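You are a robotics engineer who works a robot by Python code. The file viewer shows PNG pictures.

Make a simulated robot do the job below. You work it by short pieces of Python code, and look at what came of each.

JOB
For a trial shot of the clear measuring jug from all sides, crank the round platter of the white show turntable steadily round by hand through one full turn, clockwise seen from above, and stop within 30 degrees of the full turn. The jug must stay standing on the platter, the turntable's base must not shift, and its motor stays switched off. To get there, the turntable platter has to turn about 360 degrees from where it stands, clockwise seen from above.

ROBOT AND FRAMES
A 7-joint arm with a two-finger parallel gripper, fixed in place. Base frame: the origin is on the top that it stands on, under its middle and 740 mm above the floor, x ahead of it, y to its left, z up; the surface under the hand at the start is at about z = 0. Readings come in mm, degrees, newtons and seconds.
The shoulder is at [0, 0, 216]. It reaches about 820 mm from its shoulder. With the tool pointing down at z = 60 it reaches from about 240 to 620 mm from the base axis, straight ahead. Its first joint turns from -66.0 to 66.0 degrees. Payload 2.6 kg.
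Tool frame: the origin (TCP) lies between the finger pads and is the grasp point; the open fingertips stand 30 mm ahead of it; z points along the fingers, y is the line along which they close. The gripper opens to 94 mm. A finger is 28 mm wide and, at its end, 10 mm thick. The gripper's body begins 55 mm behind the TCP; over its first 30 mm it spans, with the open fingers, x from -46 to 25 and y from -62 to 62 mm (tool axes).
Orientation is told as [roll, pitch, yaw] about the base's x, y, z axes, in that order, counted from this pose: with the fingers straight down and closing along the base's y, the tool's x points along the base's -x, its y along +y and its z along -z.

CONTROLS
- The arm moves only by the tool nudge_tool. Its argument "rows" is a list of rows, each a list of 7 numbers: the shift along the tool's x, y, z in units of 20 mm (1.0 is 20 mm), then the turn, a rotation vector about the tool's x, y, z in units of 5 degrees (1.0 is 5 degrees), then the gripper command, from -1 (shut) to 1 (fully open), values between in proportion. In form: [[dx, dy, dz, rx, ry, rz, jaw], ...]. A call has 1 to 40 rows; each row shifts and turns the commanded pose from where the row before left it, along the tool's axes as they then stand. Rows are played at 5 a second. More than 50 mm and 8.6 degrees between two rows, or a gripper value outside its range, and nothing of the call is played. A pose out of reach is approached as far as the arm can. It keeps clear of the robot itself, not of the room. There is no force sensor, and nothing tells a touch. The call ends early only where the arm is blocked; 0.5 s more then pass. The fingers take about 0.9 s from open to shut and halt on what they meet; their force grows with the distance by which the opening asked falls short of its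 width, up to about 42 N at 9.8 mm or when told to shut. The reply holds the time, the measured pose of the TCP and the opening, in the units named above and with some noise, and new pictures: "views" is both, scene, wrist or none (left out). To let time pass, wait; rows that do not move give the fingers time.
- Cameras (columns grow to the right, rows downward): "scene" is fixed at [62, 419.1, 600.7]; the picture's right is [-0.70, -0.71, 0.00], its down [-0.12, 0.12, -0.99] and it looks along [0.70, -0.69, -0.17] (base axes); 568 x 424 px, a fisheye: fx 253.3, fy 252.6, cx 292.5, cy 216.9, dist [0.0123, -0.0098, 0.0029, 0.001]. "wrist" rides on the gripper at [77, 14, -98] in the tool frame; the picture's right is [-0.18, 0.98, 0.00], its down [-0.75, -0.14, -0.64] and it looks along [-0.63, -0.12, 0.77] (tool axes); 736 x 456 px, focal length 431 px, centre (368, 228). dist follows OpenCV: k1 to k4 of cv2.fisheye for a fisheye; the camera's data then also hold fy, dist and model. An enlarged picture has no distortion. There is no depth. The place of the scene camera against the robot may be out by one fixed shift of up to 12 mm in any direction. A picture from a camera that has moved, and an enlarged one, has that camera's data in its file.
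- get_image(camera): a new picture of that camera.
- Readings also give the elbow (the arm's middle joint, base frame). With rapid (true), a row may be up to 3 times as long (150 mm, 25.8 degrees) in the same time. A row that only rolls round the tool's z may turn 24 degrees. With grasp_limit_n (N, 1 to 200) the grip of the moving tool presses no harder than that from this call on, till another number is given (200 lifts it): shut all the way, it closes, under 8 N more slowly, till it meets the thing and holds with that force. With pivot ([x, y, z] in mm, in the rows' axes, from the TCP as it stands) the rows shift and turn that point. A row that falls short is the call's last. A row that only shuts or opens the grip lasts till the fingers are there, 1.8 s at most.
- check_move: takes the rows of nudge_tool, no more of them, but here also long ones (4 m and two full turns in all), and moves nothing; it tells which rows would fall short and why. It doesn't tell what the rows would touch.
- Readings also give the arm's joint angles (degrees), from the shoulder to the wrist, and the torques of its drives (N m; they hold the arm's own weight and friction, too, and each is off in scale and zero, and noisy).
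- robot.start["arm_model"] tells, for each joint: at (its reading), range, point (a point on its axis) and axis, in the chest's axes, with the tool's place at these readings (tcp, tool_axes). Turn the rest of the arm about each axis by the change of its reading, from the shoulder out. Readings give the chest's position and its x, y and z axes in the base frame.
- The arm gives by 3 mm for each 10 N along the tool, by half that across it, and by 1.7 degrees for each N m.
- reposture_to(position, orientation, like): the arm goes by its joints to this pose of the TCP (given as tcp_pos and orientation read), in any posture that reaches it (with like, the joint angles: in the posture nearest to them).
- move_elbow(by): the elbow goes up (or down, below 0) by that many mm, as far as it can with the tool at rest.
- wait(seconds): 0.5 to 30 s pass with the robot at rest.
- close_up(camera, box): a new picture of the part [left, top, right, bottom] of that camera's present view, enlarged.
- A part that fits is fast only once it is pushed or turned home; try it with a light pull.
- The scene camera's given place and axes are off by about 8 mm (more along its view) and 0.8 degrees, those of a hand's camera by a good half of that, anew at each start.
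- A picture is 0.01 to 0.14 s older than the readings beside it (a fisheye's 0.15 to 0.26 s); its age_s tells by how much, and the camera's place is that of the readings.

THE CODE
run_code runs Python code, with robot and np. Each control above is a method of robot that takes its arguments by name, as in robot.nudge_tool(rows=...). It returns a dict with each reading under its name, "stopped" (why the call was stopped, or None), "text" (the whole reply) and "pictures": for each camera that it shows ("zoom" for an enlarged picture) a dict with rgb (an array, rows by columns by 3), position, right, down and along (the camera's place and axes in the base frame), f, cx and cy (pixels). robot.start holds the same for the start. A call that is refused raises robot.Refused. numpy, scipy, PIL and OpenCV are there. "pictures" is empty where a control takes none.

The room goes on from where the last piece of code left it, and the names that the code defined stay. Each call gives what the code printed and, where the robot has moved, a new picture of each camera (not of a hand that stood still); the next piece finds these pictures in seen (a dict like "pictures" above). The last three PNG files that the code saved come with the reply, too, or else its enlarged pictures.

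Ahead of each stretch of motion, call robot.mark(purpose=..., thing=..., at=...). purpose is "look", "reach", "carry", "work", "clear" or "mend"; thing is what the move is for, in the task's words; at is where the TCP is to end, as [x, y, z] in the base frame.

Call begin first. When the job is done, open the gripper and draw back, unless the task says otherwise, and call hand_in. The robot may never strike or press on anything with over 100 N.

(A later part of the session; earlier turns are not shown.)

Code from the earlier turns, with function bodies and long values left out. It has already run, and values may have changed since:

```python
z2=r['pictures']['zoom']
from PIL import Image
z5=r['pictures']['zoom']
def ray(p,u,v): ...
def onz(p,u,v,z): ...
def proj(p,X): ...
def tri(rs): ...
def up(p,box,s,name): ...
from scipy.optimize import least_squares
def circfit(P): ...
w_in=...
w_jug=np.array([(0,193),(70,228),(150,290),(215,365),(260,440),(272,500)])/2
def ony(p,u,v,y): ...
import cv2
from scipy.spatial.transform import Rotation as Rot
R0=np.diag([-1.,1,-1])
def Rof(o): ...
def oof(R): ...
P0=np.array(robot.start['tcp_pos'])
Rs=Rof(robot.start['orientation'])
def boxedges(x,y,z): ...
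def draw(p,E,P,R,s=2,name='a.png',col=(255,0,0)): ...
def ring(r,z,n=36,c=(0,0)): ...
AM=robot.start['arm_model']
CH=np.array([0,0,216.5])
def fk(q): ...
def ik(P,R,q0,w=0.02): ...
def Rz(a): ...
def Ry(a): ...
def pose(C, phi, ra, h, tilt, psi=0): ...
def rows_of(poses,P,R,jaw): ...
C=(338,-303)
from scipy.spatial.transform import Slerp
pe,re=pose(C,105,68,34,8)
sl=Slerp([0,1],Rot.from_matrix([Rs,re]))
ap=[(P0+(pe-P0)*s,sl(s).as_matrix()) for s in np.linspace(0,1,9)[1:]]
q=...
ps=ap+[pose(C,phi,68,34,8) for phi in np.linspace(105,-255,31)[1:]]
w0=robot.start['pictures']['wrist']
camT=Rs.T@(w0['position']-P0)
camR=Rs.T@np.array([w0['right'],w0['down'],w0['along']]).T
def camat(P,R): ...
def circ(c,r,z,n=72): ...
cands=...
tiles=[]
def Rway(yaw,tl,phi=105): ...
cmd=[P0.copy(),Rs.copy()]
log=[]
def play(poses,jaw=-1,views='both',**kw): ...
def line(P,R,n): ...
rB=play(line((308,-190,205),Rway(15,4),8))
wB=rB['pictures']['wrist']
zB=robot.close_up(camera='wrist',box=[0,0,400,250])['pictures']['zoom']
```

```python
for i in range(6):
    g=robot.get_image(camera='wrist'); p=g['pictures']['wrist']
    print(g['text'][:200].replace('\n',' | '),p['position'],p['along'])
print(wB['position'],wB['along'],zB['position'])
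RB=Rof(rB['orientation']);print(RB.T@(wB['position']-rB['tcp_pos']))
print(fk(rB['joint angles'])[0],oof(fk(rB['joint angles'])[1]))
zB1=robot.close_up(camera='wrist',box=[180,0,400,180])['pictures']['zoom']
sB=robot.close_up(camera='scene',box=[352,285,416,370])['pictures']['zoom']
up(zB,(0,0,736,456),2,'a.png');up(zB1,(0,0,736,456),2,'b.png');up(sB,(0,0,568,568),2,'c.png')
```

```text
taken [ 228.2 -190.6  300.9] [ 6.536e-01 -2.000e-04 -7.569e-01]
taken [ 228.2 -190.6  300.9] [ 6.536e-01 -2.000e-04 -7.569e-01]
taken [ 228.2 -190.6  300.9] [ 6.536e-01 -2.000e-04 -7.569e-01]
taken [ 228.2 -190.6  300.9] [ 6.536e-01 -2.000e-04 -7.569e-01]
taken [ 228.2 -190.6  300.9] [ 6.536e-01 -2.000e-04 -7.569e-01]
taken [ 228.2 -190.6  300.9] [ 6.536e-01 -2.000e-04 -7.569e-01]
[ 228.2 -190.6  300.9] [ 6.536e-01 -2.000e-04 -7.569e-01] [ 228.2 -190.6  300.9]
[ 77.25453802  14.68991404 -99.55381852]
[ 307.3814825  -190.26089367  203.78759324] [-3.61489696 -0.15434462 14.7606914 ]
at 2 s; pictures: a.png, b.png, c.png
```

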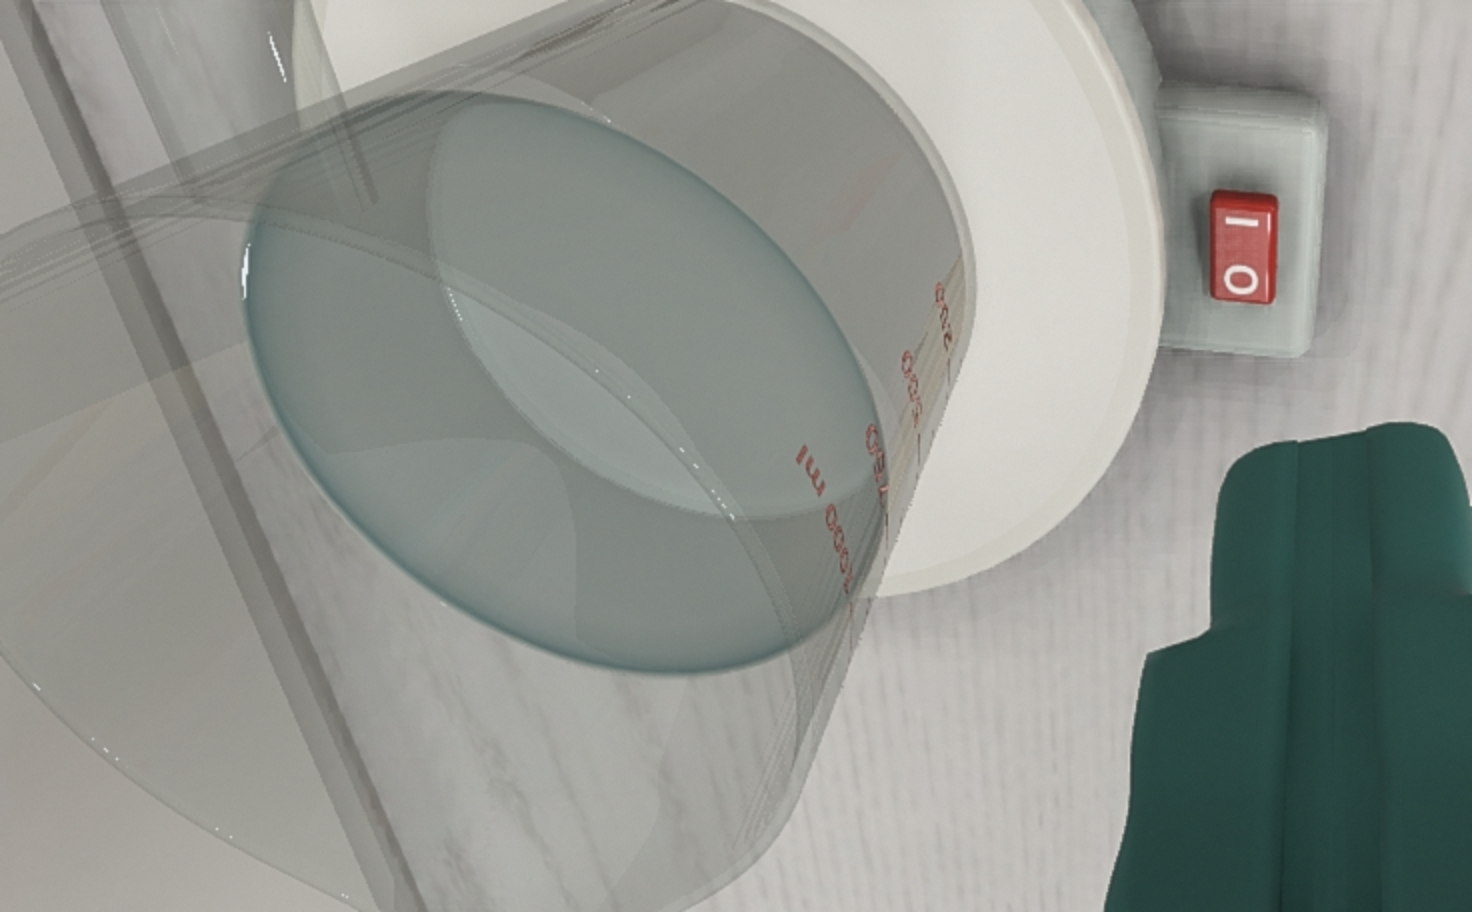

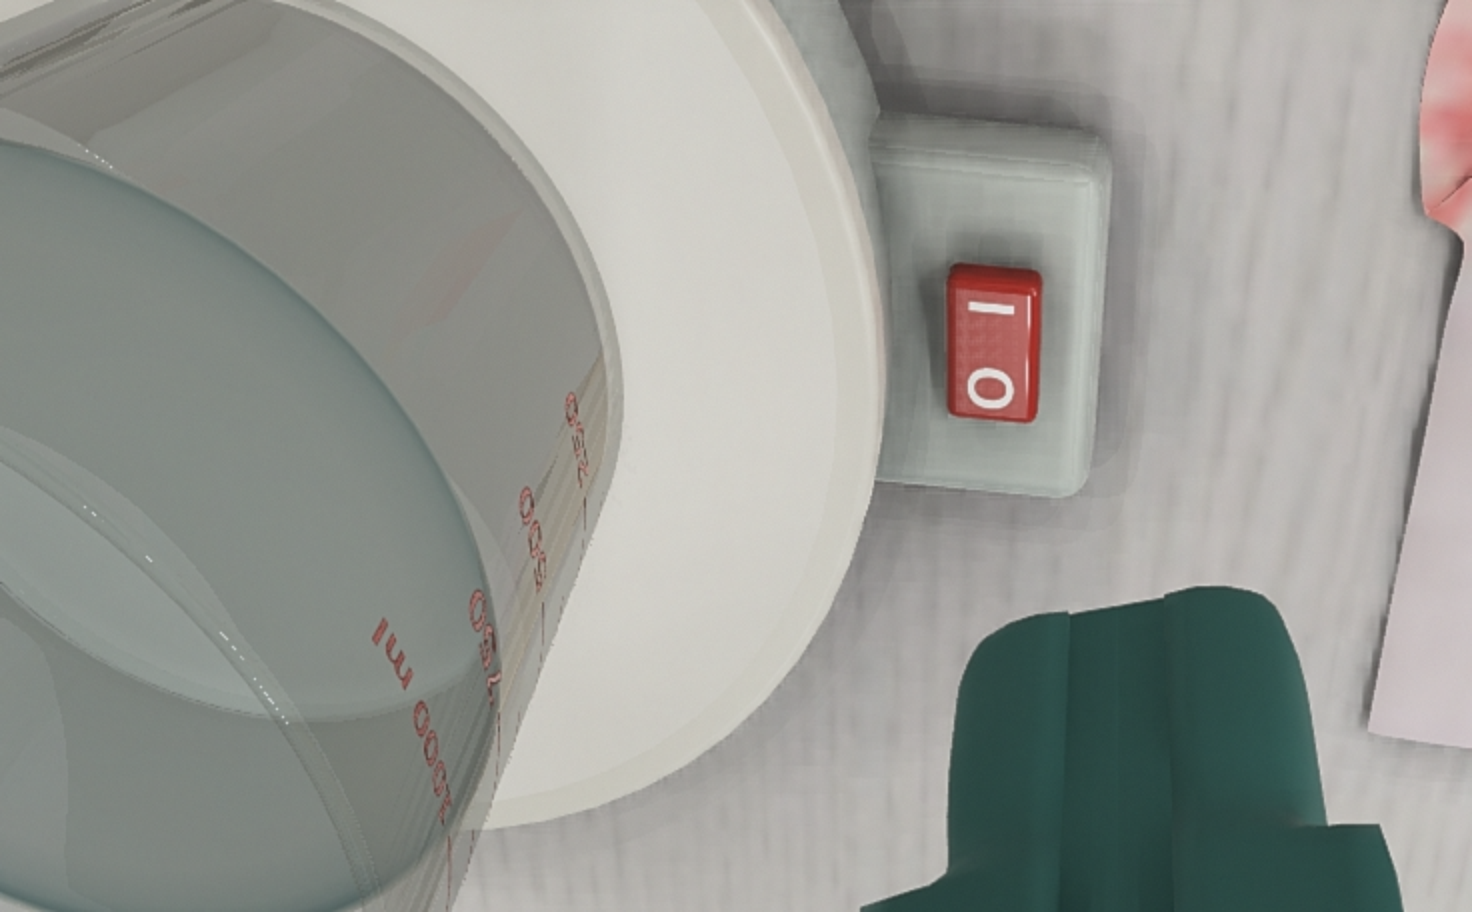

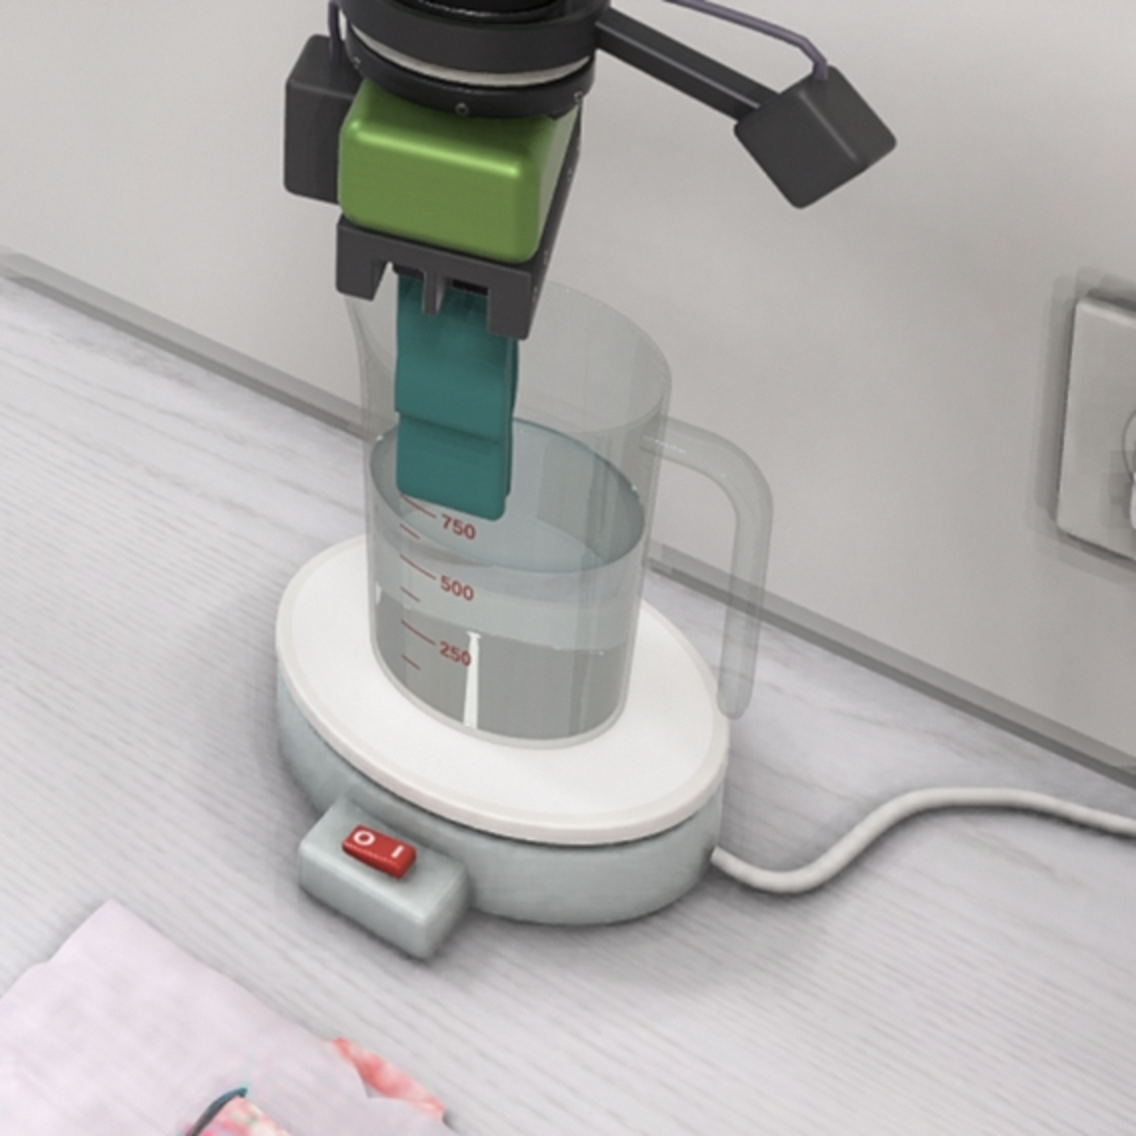

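```python
print(tri([ray(zB1,990/2,388/2),ray(z2,255,155)]))
print(tri([ray(zB1,991/2,308/2),ray(z2,236,127)]))
B_in=np.array([(1040,0),(1095,110),(1128,220),(1130,330),(1095,440),(1030,520),(950,562),(890,574),(325,10),(328,80)])/2
B_jug=np.array([(745,2),(840,62),(920,150),(965,230),(977,290),(430,200),(445,290),(520,410),(620,485),(720,517),(800,515)])/2
B_top=np.array([(140,200),(280,207),(440,275),(600,380),(720,500),(790,620),(805,720),(340,900),(220,835),(100,745),(30,680)])/2
for z in (25,30,35,40,45):
    print(z,circfit([onz(z2,*q,z) for q in w_in]),circfit([onz(zB,*q,z) for q in B_in]),'jug',circfit([onz(zB,*q,z) for q in B_jug]))
for z in (140,145,150,155):print('top',z,circfit([onz(zB,*q,z) for q in B_top]))
for q in [(35,0),(150,290),(290,600),(428,910)]: print('edge',onz(zB,q[0]/2,q[1]/2,0))
```

```text
(array([ 341.43926578, -219.0677641 ,   19.60650303]), [np.float64(0.3438510826456914), np.float64(0.34385108264585174)])
(array([ 330.31266188, -219.06998858,   21.55908165]), [np.float64(0.3432465577471937), np.float64(0.34324655774723906)])
25 (array([ 339.9, -313.7]), np.float64(69.2), np.float64(0.39)) (array([ 340.4, -308.5]), np.float64(70.9), np.float64(0.39)) jug (array([ 349. , -316.6]), np.float64(50.2), np.float64(0.95))
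30 (array([ 338.7, -309.1]), np.float64(68.1), np.float64(0.38)) (array([ 338.4, -306.4]), np.float64(69.6), np.float64(0.38)) jug (array([ 346.8, -314.3]), np.float64(49.3), np.float64(0.93))
35 (array([ 337.4, -304.4]), np.float64(67.0), np.float64(0.37)) (array([ 336.3, -304.2]), np.float64(68.3), np.float64(0.37)) jug (array([ 344.6, -312. ]), np.float64(48.4), np.float64(0.92))
40 (array([ 336.1, -299.8]), np.float64(66.0), np.float64(0.37)) (array([ 334.3, -302.1]), np.float64(67.0), np.float64(0.37)) jug (array([ 342.4, -309.7]), np.float64(47.5), np.float64(0.9))
45 (array([ 334.8, -295.1]), np.float64(64.9), np.float64(0.36)) (array([ 332.3, -300. ]), np.float64(65.7), np.float64(0.36)) jug (array([ 340.2, -307.4]), np.float64(46.6), np.float64(0.88))
top 140 (array([ 349.5, -315.2]), np.float64(53.8), np.float64(0.69))
top 145 (array([ 345.8, -311.4]), np.float64(52.2), np.float64(0.67))
top 150 (array([ 342. , -307.5]), np.float64(50.5), np.float64(0.64))
top 155 (array([ 338.2, -303.6]), np.float64(48.8), np.float64(0.62))
edge [ 319.14245341 -443.23728769    0.        ]
edge [ 373.47729449 -445.15050395    0.        ]
edge [ 448.19380797 -443.56267525    0.        ]
edge [ 549.63424741 -441.99275017    0.        ]
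at 2 s; pictures: none, as the robot has not moved
```

```python
rC=play(line((310,-208,145),Rway(55,7),7))
wC=rC['pictures']['wrist']
zC=robot.close_up(camera='wrist',box=[0,0,460,285])['pictures']['zoom']
sC=robot.close_up(camera='scene',box=[352,295,416,375])['pictures']['zoom']
up(zC,(0,0,736,456),2,'a.png');up(sC,(0,0,568,568),2,'c.png')
```

```text
time: 3.8
tcp_pos: [310.4, -207.7, 143.7]
orientation: [-5.1, 4.4, 54.6]
grip_width: 0.0
joint angles: [22.9, 12.9, -9.3, 115.5, -18.2, 54.7, -98.8]
joint torques: [-0.57, -7.5, 0.19, -4.52, -0.15, -0.04, 0.04]
elbow: [87.3, -40.0, 510.6]
joints allow a turn about the tool's z of: [360.0, -80.0]
chest position: [0.5, -0.6, 216.4]
chest axes: [[1.0, 0.0, 0.0], [0.0, 1.0, 0.0], [0.0, 0.0, 1.0]]
cmd [ 310. -208.  145.] [-5.4  4.5 54.8] stopped None
at 4 s; pictures: scene, wrist, a.png, c.png
```

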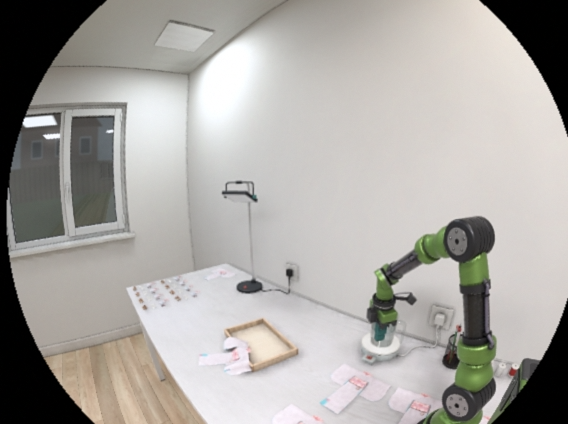

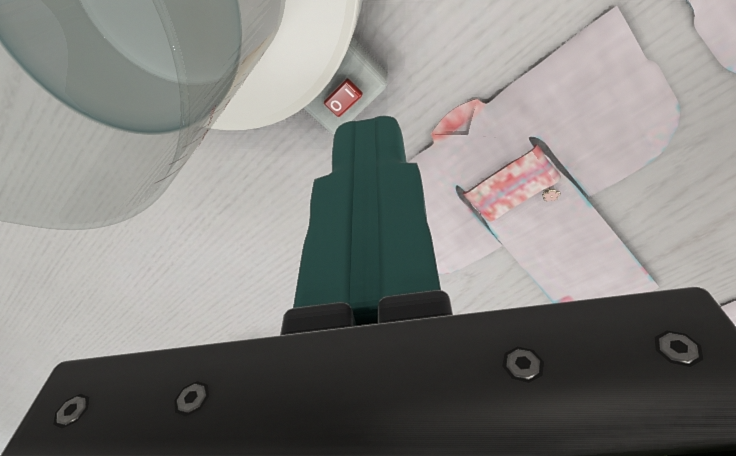

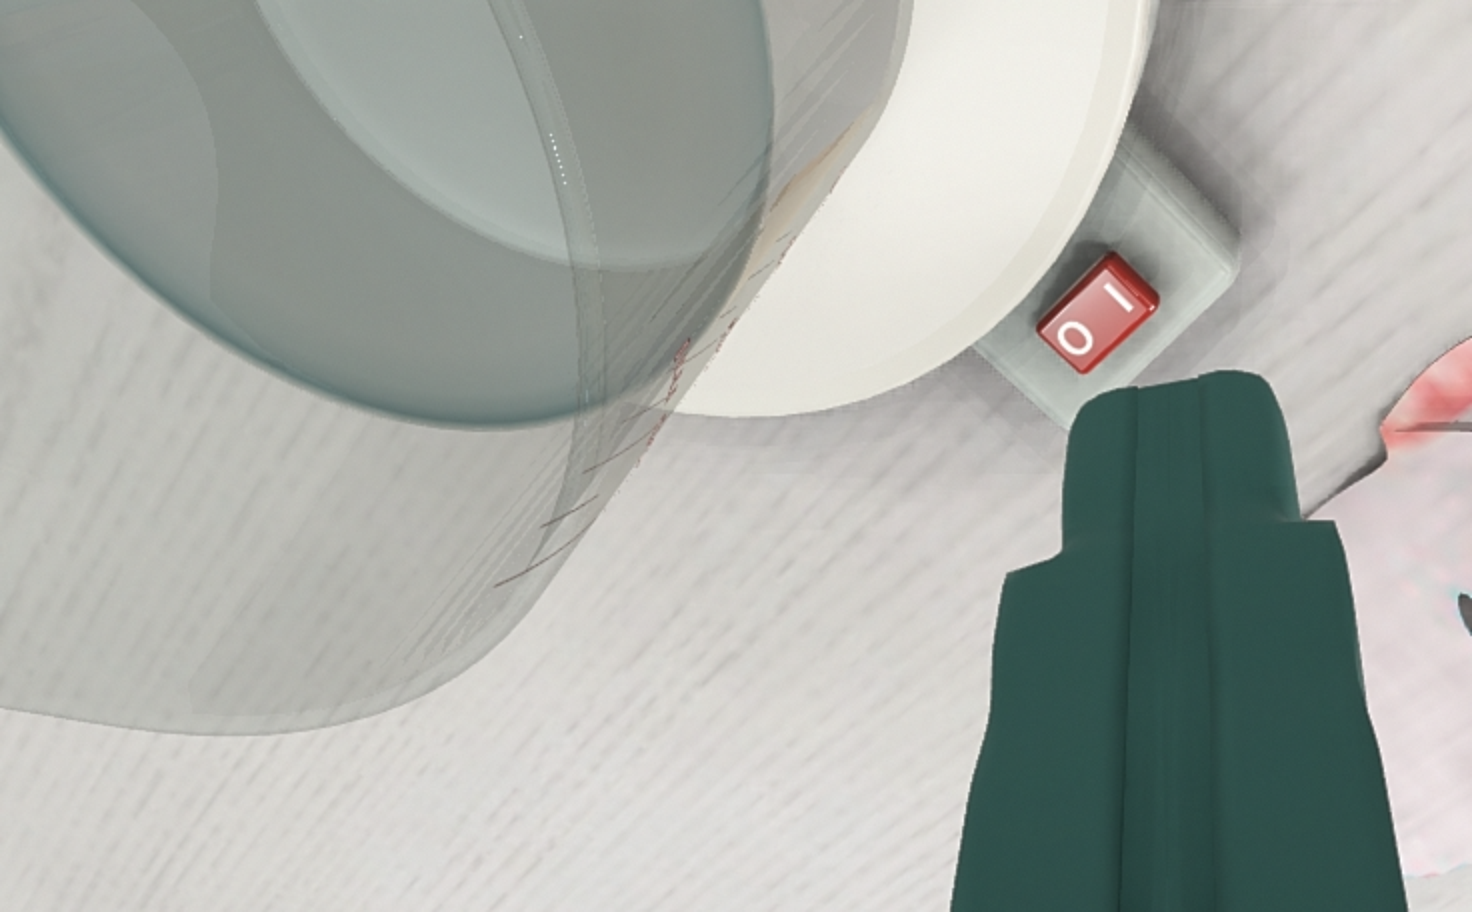

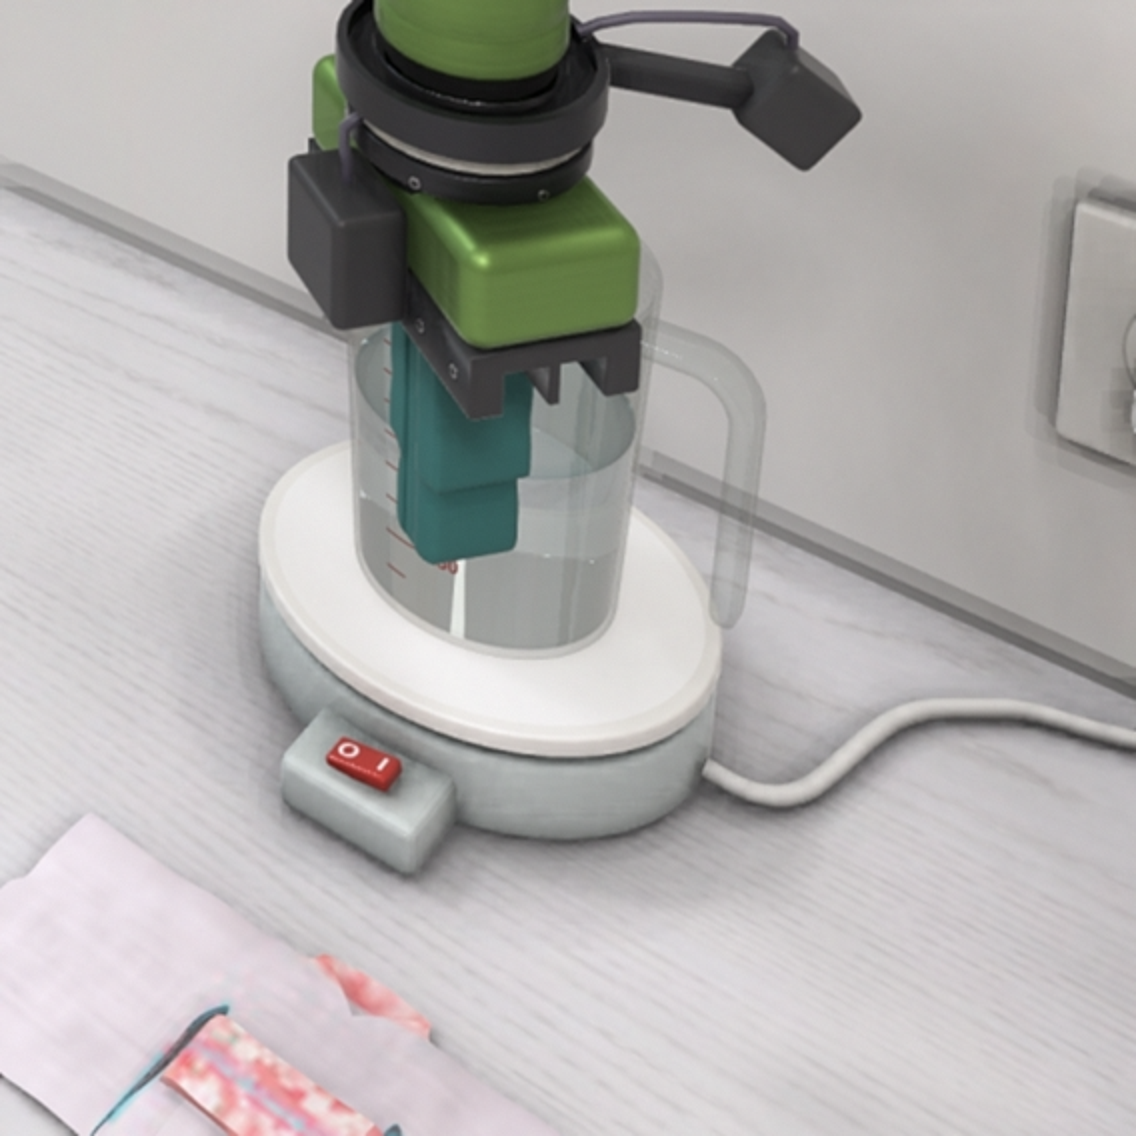

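```python
from scipy.ndimage import map_coordinates, gaussian_filter
def ortho(p,x0,x1,y0,y1,res=0.5,z=0):
    xs=np.arange(x0,x1,res);ys=np.arange(y0,y1,res)
    X,Y=np.meshgrid(xs,ys);W=np.stack([X,Y,np.full_like(X,z)],-1)
    uv=proj(p,W)-0.5
    im=cv2.remap(p['rgb'],uv[...,0].astype(np.float32),uv[...,1].astype(np.float32),cv2.INTER_CUBIC,borderValue=(0,0,0))
    return im
box=(270,620,-460,120)
O={k:ortho(p,*box) for k,p in dict(A=w0,B=wB,C=wC).items()}
Image.fromarray(np.hstack([O[k][::-1] for k in 'ABC'])).resize((1575,870)).save('a.png')
zC2=robot.close_up(camera='wrist',box=[400,0,736,300])['pictures']['zoom']
```

```text
at 4 s; pictures: a.png
```

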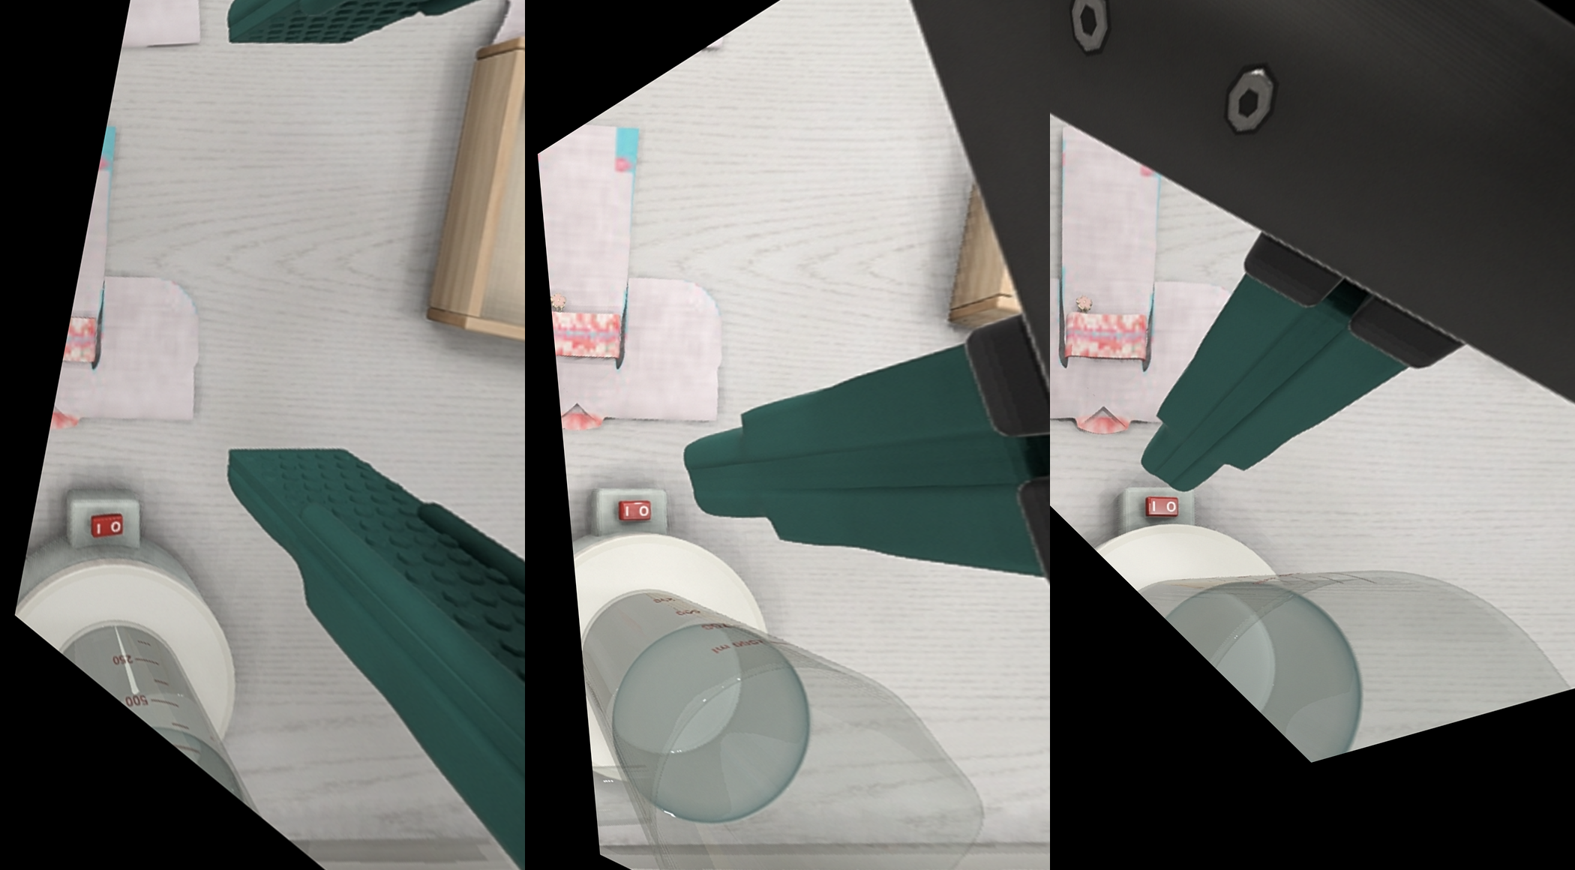

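```python
views=dict(A=w0,B=wB,C=wC)
zooms=dict(z2=('A',z2),z5=('A',z5),zB=('B',zB),zB1=('B',zB1),zC=('C',zC),zC2=('C',zC2))
def tobase(zp,uv):
    uv=np.asarray(uv,float);return np.stack([368+431*(uv[...,0]-zp['cx'])/zp['f'],228+431*(uv[...,1]-zp['cy'])/zp['f']],-1)
def okmask(im):
    f=im.astype(float);g=f.mean(2)
    bad=(g<95)&(f[...,0]<100)
    bad=cv2.morphologyEx(bad.astype(np.uint8),cv2.MORPH_OPEN,np.ones((13,13)))
    return cv2.dilate(bad,np.ones((17,17)))==0
def hp(im):
    f=im.astype(np.float32)
    return cv2.GaussianBlur(f,(0,0),1.2)-cv2.GaussianBlur(f,(0,0),6)
def matches(ka,kb,box,h=24,S=12,ymin=-185,step=24):
    Ia,Ib=ortho(views[ka],*box),ortho(views[kb],*box);ma,mb=okmask(Ia),okmask(Ib);Ha,Hb=hp(Ia),hp(Ib);out=[]
    for i in range(h+S,Ia.shape[0]-h-S,step):
        for j in range(h+S,Ia.shape[1]-h-S,step):
            X=np.array([box[0]+j*.5,box[2]+i*.5,0])
            if X[1]<ymin and not (X[0]>400 and X[1]>-255): continue
            if X[0]>520: continue
            if not(ma[i-h:i+h+1,j-h:j+h+1].all() and mb[i-h-3:i+h+4,j-h-3:j+h+4].all()):continue
            T=Ha[i-h:i+h+1,j-h:j+h+1];c=cv2.matchTemplate(Hb[i-h-S:i+h+S+1,j-h-S:j+h+S+1],T,cv2.TM_CCOEFF_NORMED)
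            a,b=np.unravel_index(c.argmax(),c.shape)
            if c.max()<0.7 or min(a,b)<1 or max(a,b)>2*S-1:continue
            g=np.array([c[a,b+1]-c[a,b-1],c[a+1,b]-c[a-1,b]])/2
            xy=(c[a+1,b+1]+c[a-1,b-1]-c[a+1,b-1]-c[a-1,b+1])/4
            H=-np.array([[c[a,b+1]+c[a,b-1]-2*c[a,b],xy],[xy,c[a+1,b]+c[a-1,b]-2*c[a,b]]])
            if np.linalg.eigvalsh(H).min()<0.004:continue
            d=np.linalg.solve(H,g)+[b-S,a-S]
            Xb=X+[d[0]*.5,d[1]*.5,0]
            wood=T.std()<2.6
            out.append((ka,kb,proj(views[ka],X),proj(views[kb],Xb),X,d*.5,c.max(),wood))
    return out
box=(180,620,-260,120)
M=matches('A','B',box)+matches('B','C',box)+matches('A','C',box)
for pr in ('AB','BC','AC'):
    m=[x for x in M if x[0]+x[1]==pr]
    print(pr,len(m),sum(x[7] for x in m))
    for x in m[::max(1,len(m)//12)]:print('  ',x[4][:2],x[5].round(2),round(float(x[6]),2),x[7])
```

```text
AB 242 194
   [ 330. -182.] [-0.92 -1.12] 0.9 False
   [ 342. -122.] [-0.55  0.86] 0.94 False
   [ 462. -110.] [-1.54 -2.3 ] 0.92 True
   [390. -86.] [-1.35 -0.86] 0.89 False
   [450. -74.] [-1.75 -2.47] 0.96 True
   [510. -62.] [-2.12 -2.88] 0.96 False
   [414. -38.] [-1.7  -2.55] 0.97 True
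   [486. -26.] [-2.18 -3.05] 0.95 True
   [390.  -2.] [-1.66 -2.66] 0.96 True
   [474.  10.] [-2.37 -3.39] 0.92 True
   [402.  34.] [-1.82 -3.15] 0.95 True
   [498.  46.] [-2.72 -3.96] 0.95 True
   [498.  70.] [-2.74 -4.28] 0.9 True
BC 47 16
   [ 318. -158.] [ 1.39 -2.15] 0.94 False
   [ 318. -122.] [ 0.85 -0.65] 0.95 False
   [ 330. -110.] [ 1.05 -0.54] 0.97 False
   [318. -98.] [ 0.67 -0.47] 0.97 False
   [306. -86.] [ 0.69 -0.83] 0.93 False
   [342. -86.] [ 0.97 -1.06] 0.98 False
   [318. -74.] [ 0.56 -1.84] 0.74 True
   [354. -74.] [ 1.2  -2.35] 0.96 False
   [330. -62.] [ 0.85 -2.49] 0.95 False
   [366. -62.] [ 0.76 -2.45] 0.93 False
   [330. -50.] [ 0.76 -2.75] 0.94 False
   [366. -50.] [ 0.78 -2.99] 0.94 True
   [318. -38.] [ 0.66 -2.37] 0.95 True
   [354. -38.] [ 0.46 -3.32] 0.95 False
   [318. -26.] [ 0.63 -2.49] 0.94 True
   [306. -14.] [ 0.52 -2.52] 0.9 True
AC 13 5
   [ 402. -218.] [ 0.81 -3.79] 0.91 False
   [ 510. -158.] [ 0.63 -4.22] 0.93 True
   [ 342. -110.] [0.58 1.78] 0.93 False
   [354. -86.] [-0.19 -2.34] 0.95 True
   [342. -74.] [-0.13 -3.02] 0.96 False
   [354. -74.] [-0.09 -3.17] 0.91 False
   [342. -62.] [-0.13 -3.17] 0.91 False
   [354. -62.] [-0.47 -3.22] 0.9 False
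   [354. -50.] [-0.53 -4.66] 0.83 False
   [366. -50.] [-0.55 -4.89] 0.81 True
   [378. -50.] [-0.63 -5.07] 0.92 True
   [354. -38.] [-0.7  -5.41] 0.94 False
   [366. -38.] [-0.79 -5.39] 0.93 True
at 4 s; pictures: none, as the robot has not moved
```

```python
def polar(p,c,z,r0=35,r1=85,dr=0.1,da=0.25):
    a=np.radians(np.arange(-180,180,da));r=np.arange(r0,r1,dr)
    A,Rr=np.meshgrid(a,r);W=np.stack([c[0]+Rr*np.cos(A),c[1]+Rr*np.sin(A),np.full_like(A,z)],-1)
    uv=proj(p,W)-0.5
    return cv2.remap(p['rgb'],uv[...,0].astype(np.float32),uv[...,1].astype(np.float32),cv2.INTER_CUBIC,borderValue=(0,0,0))
ims=[polar(z2,(337.4,-304.4),35,55,80),polar(zB,(336.3,-304.2),35,55,80),polar(zC,(337,-306),35,55,80),polar(sC,(338.5,-291.8),35,55,80)]
im=np.vstack(ims);im=np.clip((im.astype(float)-150)*2.4,0,255).astype(np.uint8)
Image.fromarray(im).save('a.png')
for k,r in dict(A=robot.start,B=rB,C=rC).items():
    p=r['pictures']['wrist'];Rc=np.array([p['right'],p['down'],p['along']]).T@camR.T
    f=fk(r['joint angles'])
    print(k,'cam',(p['position']-Rc@np.array([77,14,-98])).round(2),oof(Rc).round(2),'fk',f[0].round(2),oof(f[1]).round(2),'read',r['tcp_pos'],r['orientation'])
```

```text
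A cam [332.7  -24.72 252.59] [-0.  0.  0.] fk [331.18 -25.38 251.65] [ 0.02 -0.03 -0.02] read [331.3, -25.5, 252.3] [0.0, 0.0, 0.0]
B cam [ 307.87 -190.5   204.03] [-3.760e+00 -1.000e-02  1.492e+01] fk [ 307.38 -190.26  203.79] [-3.61 -0.15 14.76] read [308.4, -190.9, 202.6] [-3.6, -0.1, 14.9]
C cam [ 310.85 -208.68  143.66] [-5.27  4.49 54.8 ] fk [ 310.34 -207.85  144.07] [-5.21  4.47 54.63] read [310.4, -207.7, 143.7] [-5.1, 4.4, 54.6]
at 4 s; pictures: a.png
```

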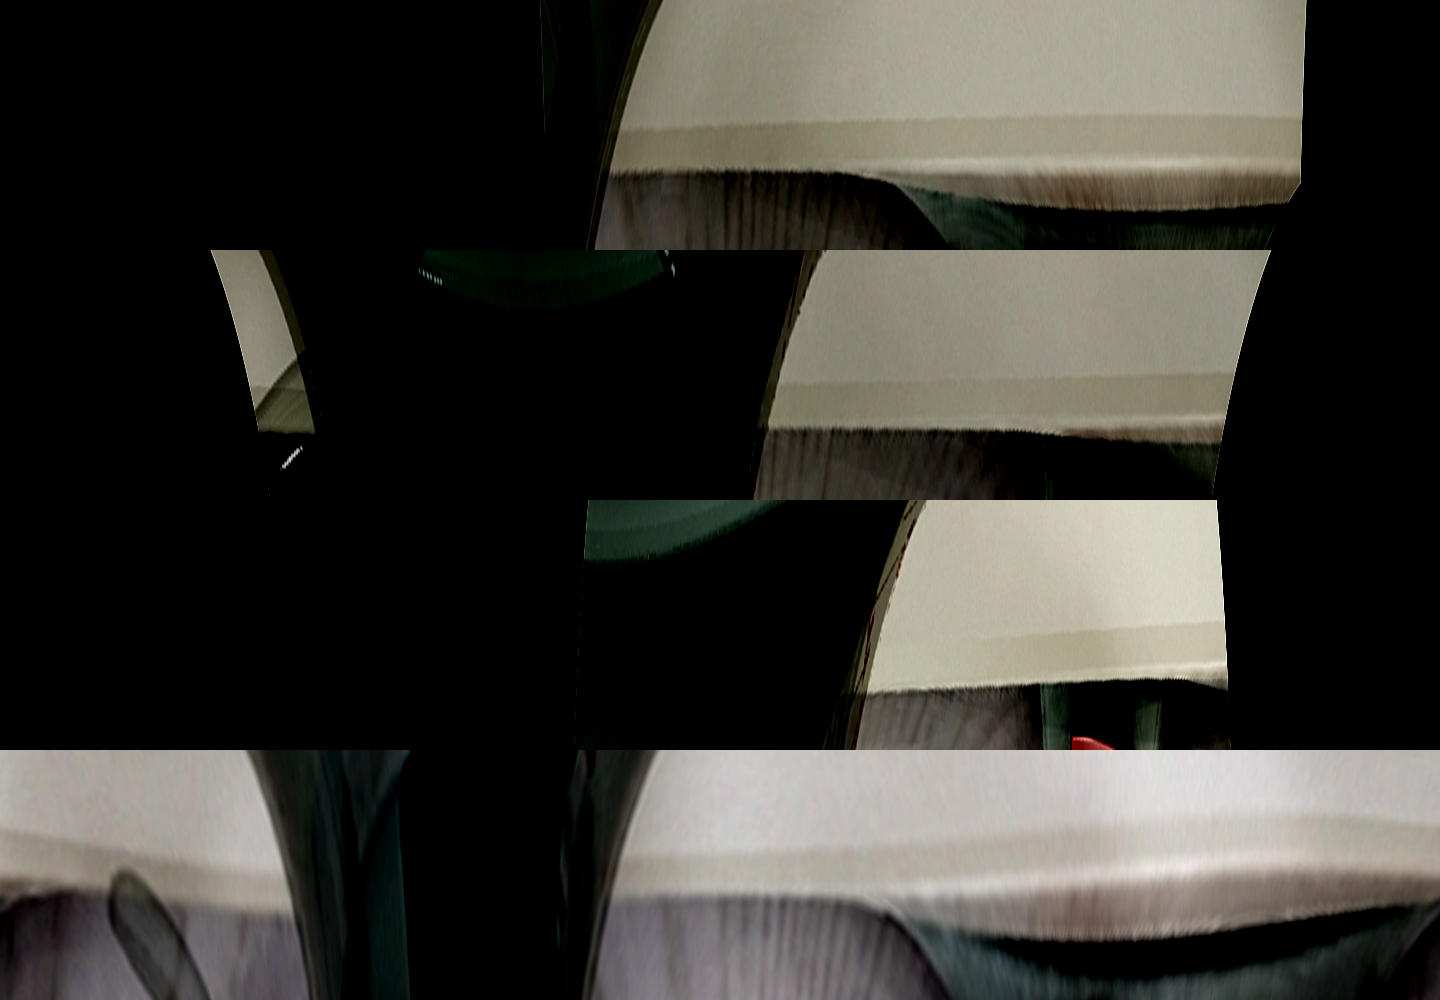

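```python
def edgepts(p,c,z,angs,r0,r1,sign=-1,ch=2,wa=1.5):
    out=[]
    for a in angs:
        aa=np.radians(np.linspace(a-wa,a+wa,13));r=np.arange(r0-2,r1+2,0.05)
        A,Rr=np.meshgrid(aa,r);W=np.stack([c[0]+Rr*np.cos(A),c[1]+Rr*np.sin(A),np.full_like(A,z)],-1)
        uv=proj(p,W)-0.5
        pr=map_coordinates(p['rgb'][...,ch].astype(float),[uv[...,1],uv[...,0]],order=1,mode='nearest').mean(1)
        g=sign*np.gradient(gaussian_filter(pr,6));g[(r<r0)|(r>r1)]=-9
        rr=r[g.argmax()]
        out.append(proj(p,[c[0]+rr*np.cos(np.radians(a)),c[1]+rr*np.sin(np.radians(a)),z]))
    return np.array(out)
mat={'A':tobase(z2,edgepts(z2,(337.4,-304.4),35,np.arange(-22,140,6),65,69.5)),
     'B':tobase(zB,edgepts(zB,(336.3,-304.2),35,list(np.arange(18,124,6))+[-114,-112,-110],66,70,wa=1)),
     'C':tobase(zC,edgepts(zC,(337,-306),35,np.arange(72,125,5),66,70.5))}
rim={'A':tobase(z2,edgepts(z2,(337.4,-304.4),35,np.arange(-24,25,6),70.5,75)),
     'B':tobase(zB,edgepts(zB,(336.3,-304.2),35,list(np.arange(16,70,6))+[-112,-109,-106,-103],71.5,76,wa=1)),
     'C':tobase(zC,edgepts(zC,(337,-306),35,np.arange(42,115,6),71.5,76))}
sw={'O':{'A':tobase(z2,(255.3,155.3)),'B':tobase(zB1,(495,194)),'C':tobase(zC,(537.5,169.3))},
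    'I':{'A':tobase(z2,(236,127.3)),'B':tobase(zB1,(495.7,154.2)),'C':tobase(zC,(559.5,148.5))}}
reads=dict(A=robot.start,B=rB,C=rC)
def bestpose(r):
    p=r['pictures']['wrist'];Rc=np.array([p['right'],p['down'],p['along']]).T@camR.T
    f=fk(r['joint angles'])
    P=0.45*(f[0]+[0,0,0.1])+0.3*(p['position']-Rc@np.array([76.5,14.3,-98.2]))+0.25*np.array(r['tcp_pos'])
    R=Rot.from_matrix([Rc,Rc,f[1],Rof(r['orientation'])]).mean().as_matrix()
    return P,R
BP={k:bestpose(r) for k,r in reads.items()}
u,_,vt=np.linalg.svd(camR);camRn=u@vt;camT0=np.array([76.5,14.3,-98.2])
fing=[((14,-47,30),(221.5,146.5)),((-14,-47,30),(250.5,212)),((14,47,30),(524,92.5)),((-14,47,30),(521,171))]
def mkcam(x,P,R):
    Mx=R@camRn@Rot.from_rotvec(np.radians(x[3:6])).as_matrix()
    return dict(position=P+R@(camT0+x[:3]),right=Mx[:,0],down=Mx[:,1],along=Mx[:,2],f=431.,cx=368.,cy=228.)
def cams(x,keys):
    return {k:mkcam(x,BP[k][0]+x[20+6*i:23+6*i],Rot.from_rotvec(np.radians(x[23+6*i:26+6*i])).as_matrix()@BP[k][1]) for i,k in enumerate(keys)}
def rays(p,uv):
    uv=np.atleast_2d(uv);d=p['along']+np.outer((uv[:,0]-p['cx'])/p['f'],p['right'])+np.outer((uv[:,1]-p['cy'])/p['f'],p['down'])
    return d/np.linalg.norm(d,axis=1)[:,None]
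def onzs(p,uv,z):
    d=rays(p,uv);return p['position']+d*((z-p['position'][2])/d[:,2])[:,None]
def groups(M):
    G={}
    for m in M:
        X=m[4];wood=(X[0]>418 and X[1]<65) or (X[0]>365 and -45<X[1]<65)
        G.setdefault((m[0],m[1],bool(wood)),[]).append(m)
    return {k:(np.array([m[2] for m in v]),np.array([m[3] for m in v])) for k,v in G.items()}
G=groups(M)
def resid(x,keys,sf=2.0,parts=False):
    cs=cams(x,keys);R={}
    cx,cy,h,rm,rr,dh,zt=x[6:13]
    for (a,b,wood),(ua,ub) in G.items():
        w=min(1,np.sqrt(25/len(ua)))
        if wood: R[a+b+'w']=w*((onzs(cs[a],ua,zt)-onzs(cs[b],ub,zt))[:,:2]/[0.3,0.15]).ravel()
        else:
            n=np.cross(rays(cs[a],ua),rays(cs[b],ub));n/=np.linalg.norm(n,axis=1)[:,None]
            R[a+b+'k']=w*(n@(cs[a]['position']-cs[b]['position']))/0.25
    for k in keys:
        if k in mat:R['mat'+k]=(np.linalg.norm(onzs(cs[k],mat[k],h)[:,:2]-[cx,cy],axis=1)-rm)/0.25
        if k in rim:R['rim'+k]=(np.linalg.norm(onzs(cs[k],rim[k],h-dh)[:,:2]-[cx,cy],axis=1)-rr)/0.25
    for j,n in enumerate('OI'):
        R['sw'+n]=np.concatenate([(proj(cs[k],x[13+3*j:16+3*j])-sw[n][k])/0.25 for k in keys if k in sw[n]])
    c0=mkcam(x,np.zeros(3),np.eye(3))
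    R['fing']=np.concatenate([(proj(c0,np.array(X,float)+[0,np.sign(X[1])*x[19],0])-uv)/sf for X,uv in fing])
    R['prior']=np.r_[x[:3]/4,x[3:6]/0.5,(dh-1.5)/1,zt/1.0,x[19]/1.0,np.concatenate([np.r_[x[20+6*i:23+6*i]/0.35,x[23+6*i:26+6*i]/0.05] for i in range(len(keys))])]
    return R if parts else np.concatenate(list(R.values()))
def solve(keys,sf=2.0):
    x0=np.r_[np.zeros(6),337,-304,35,68,73,1.5,0,341,-219,20,330,-219,21,0,np.zeros(6*len(keys))]
    s=least_squares(resid,x0,args=(keys,sf),loss='soft_l1');x=s.x
    sd=np.sqrt(np.diag(np.linalg.inv(s.jac.T@s.jac)))
    print('mount',x[:6].round(2),sd[:6].round(2));print('cx cy h rm rr dh zt',x[6:13].round(2),sd[6:13].round(2));print('sw',x[13:19].round(1),'open',x[19].round(2));print(x[20:].reshape(-1,6).round(2))
    print({k:round(float(np.sqrt((v**2).mean())),2) for k,v in resid(x,keys,sf,True).items()})
    return x
xs=solve('ABC',50);xs=solve('ABC',1.5)
```

```text
mount [-1.53 -2.51  2.21 -0.55  0.16  0.28] [1.05 1.01 1.37 0.07 0.13 0.17]
cx cy h rm rr dh zt [ 3.3932e+02 -3.0217e+02  3.8870e+01  6.6540e+01  7.1610e+01  1.1600e+00
  1.5000e-01] [0.88 0.89 1.04 0.26 0.29 0.24 1.  ]
sw [ 344.7 -218.5   21.8  333.6 -218.4   23.8] open 0.02
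[[-0.01 -0.09  0.11 -0.03 -0.    0.02]
 [-0.03  0.11  0.06  0.02  0.01  0.04]
 [ 0.05 -0.01 -0.22  0.   -0.   -0.14]]
{'ABk': 0.48, 'ABw': 0.09, 'BCk': 0.34, 'BCw': 0.21, 'ACk': 0.43, 'ACw': 0.16, 'matA': 0.15, 'rimA': 0.19, 'matB': 1.29, 'rimB': 2.54, 'matC': 0.23, 'rimC': 0.25, 'swO': 0.44, 'swI': 0.25, 'fing': 0.08, 'prior': 0.67}
mount [-1.19 -2.89  3.32 -0.57  0.21  0.21] [0.77 0.41 1.26 0.07 0.1  0.12]
cx cy h rm rr dh zt [ 339.43 -302.54   37.94   66.53   71.59    1.14   -0.72] [0.65 0.6  0.96 0.23 0.27 0.24 0.96]
sw [ 344.7 -218.8   20.9  333.6 -218.8   22.9] open 1.42
[[-0.04 -0.23  0.12 -0.03 -0.    0.02]
 [ 0.09  0.12  0.13  0.02  0.01  0.04]
 [-0.05  0.08 -0.18  0.01 -0.   -0.13]]
{'ABk': 0.48, 'ABw': 0.08, 'BCk': 0.35, 'BCw': 0.21, 'ACk': 0.43, 'ACw': 0.15, 'matA': 0.16, 'rimA': 0.2, 'matB': 1.29, 'rimB': 2.54, 'matC': 0.25, 'rimC': 0.25, 'swO': 0.45, 'swI': 0.24, 'fing': 0.4, 'prior': 0.74}
at 4 s; pictures: none, as the robot has not moved
```

```python
np.set_printoptions(suppress=True,linewidth=160)
pr=resid(xs,'ABC',1.5,True);print((pr['matB']*.25).round(2));print((pr['rimB']*.25).round(2))
cs=cams(xs,'ABC')
def zc(zp,c): 
    d=dict(zp);d.update({k:c[k] for k in ('position','right','down','along')});return d
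def overlay(p,curves,name,s=2):
    im=cv2.resize(p['rgb'],None,fx=s,fy=s,interpolation=cv2.INTER_CUBIC)
    for X,col in curves:
        X=np.asarray(X,float);ok=(X-p['position'])@p['along']>5
        q=proj(p,X[ok])*s-0.5
        for a in q:
            if abs(a).max()<1e4: cv2.circle(im,(int(round(a[0]*8)),int(round(a[1]*8))),10,col,-1,cv2.LINE_AA,3)
    Image.fromarray(im).save(name)
Cc=xs[6:8];H=xs[8]
zBc,zCc,z2c=zc(zB,cs['B']),zc(zC,cs['C']),zc(z2,cs['A'])
C_top=np.array([(515,0),(560,110),(590,220),(605,330),(603,430),(480,660),(400,705),(300,732),(200,734)])/2
C_w=np.array([(0,128),(100,248),(200,332),(350,410),(480,431),(600,412),(750,260),(774,110),(765,10)])/2
B_w=np.array([(243,280),(280,165),(400,92),(520,103),(650,160),(780,262),(865,380),(885,500),(830,620),(700,675),(550,652),(400,573),(285,435)])/2
print('jug base',circfit(onzs(zBc,B_jug,H+1)),circfit(onzs(zBc,B_jug[:5],H+1)),circfit(onzs(z2c,w_jug,H+1)))
for z in (95,100,105,110): print('water',z,circfit(onzs(zBc,B_w,z)),circfit(onzs(zCc,C_w,z)))
for z in (145,150,155,160): print('top',z,circfit(onzs(zBc,B_top,z)),circfit(onzs(zCc,C_top[:5],z)))
for q in [(35,0),(150,290),(290,600),(428,910)]: print('edge',onz(zBc,q[0]/2,q[1]/2,0))
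cv=[(circ(Cc,xs[9],H,120),(255,0,0)),(circ(Cc,xs[10],H-xs[11],120),(0,0,255))]
overlay(zBc,cv,'a.png')
```

```text
[-0.02  0.03  0.08  0.03 -0.02  0.07 -0.03  0.02  0.08 -0.01 -0.05  0.02  0.09  0.07 -0.   -0.03 -0.    0.07  0.93 -0.03 -1.13]
[-0.02 -0.03 -0.05 -0.03 -0.   -0.03 -0.01  0.01  0.04 -0.21 -0.04  2.27 -0.08]
jug base (array([ 346.5, -309.1]), np.float64(47.1), np.float64(0.9)) (array([ 346.6, -309.5]), np.float64(47.6), np.float64(0.22)) (array([ 340.3, -308.6]), np.float64(44.9), np.float64(0.23))
water 95 (array([ 344.5, -307.8]), np.float64(44.5), np.float64(0.55)) (array([ 345.3, -305. ]), np.float64(45.4), np.float64(0.19))
water 100 (array([ 341.7, -304.9]), np.float64(43.4), np.float64(0.53)) (array([ 342.2, -303.2]), np.float64(43.8), np.float64(0.18))
water 105 (array([ 338.9, -302.1]), np.float64(42.3), np.float64(0.52)) (array([ 339.2, -301.4]), np.float64(42.3), np.float64(0.18))
water 110 (array([ 336.1, -299.3]), np.float64(41.2), np.float64(0.51)) (array([ 336.1, -299.6]), np.float64(40.7), np.float64(0.17))
top 145 (array([ 347.1, -310.3]), np.float64(51.2), np.float64(0.79)) (array([ 349.3, -307.5]), np.float64(53.3), np.float64(0.03))
top 150 (array([ 343.3, -306.4]), np.float64(49.5), np.float64(0.77)) (array([ 344.5, -304.7]), np.float64(50.6), np.float64(0.03))
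top 155 (array([ 339.5, -302.6]), np.float64(47.8), np.float64(0.74)) (array([ 339.7, -301.8]), np.float64(47.9), np.float64(0.02))
top 160 (array([ 335.6, -298.7]), np.float64(46.1), np.float64(0.72)) (array([ 334.8, -299. ]), np.float64(45.1), np.float64(0.02))
edge [ 323.04575872 -439.68283474    0.        ]
edge [ 376.85081638 -441.99744373    0.        ]
edge [ 451.17162848 -441.04596819    0.        ]
edge [ 552.67466308 -440.32445297    0.        ]
at 4 s; pictures: a.png
```

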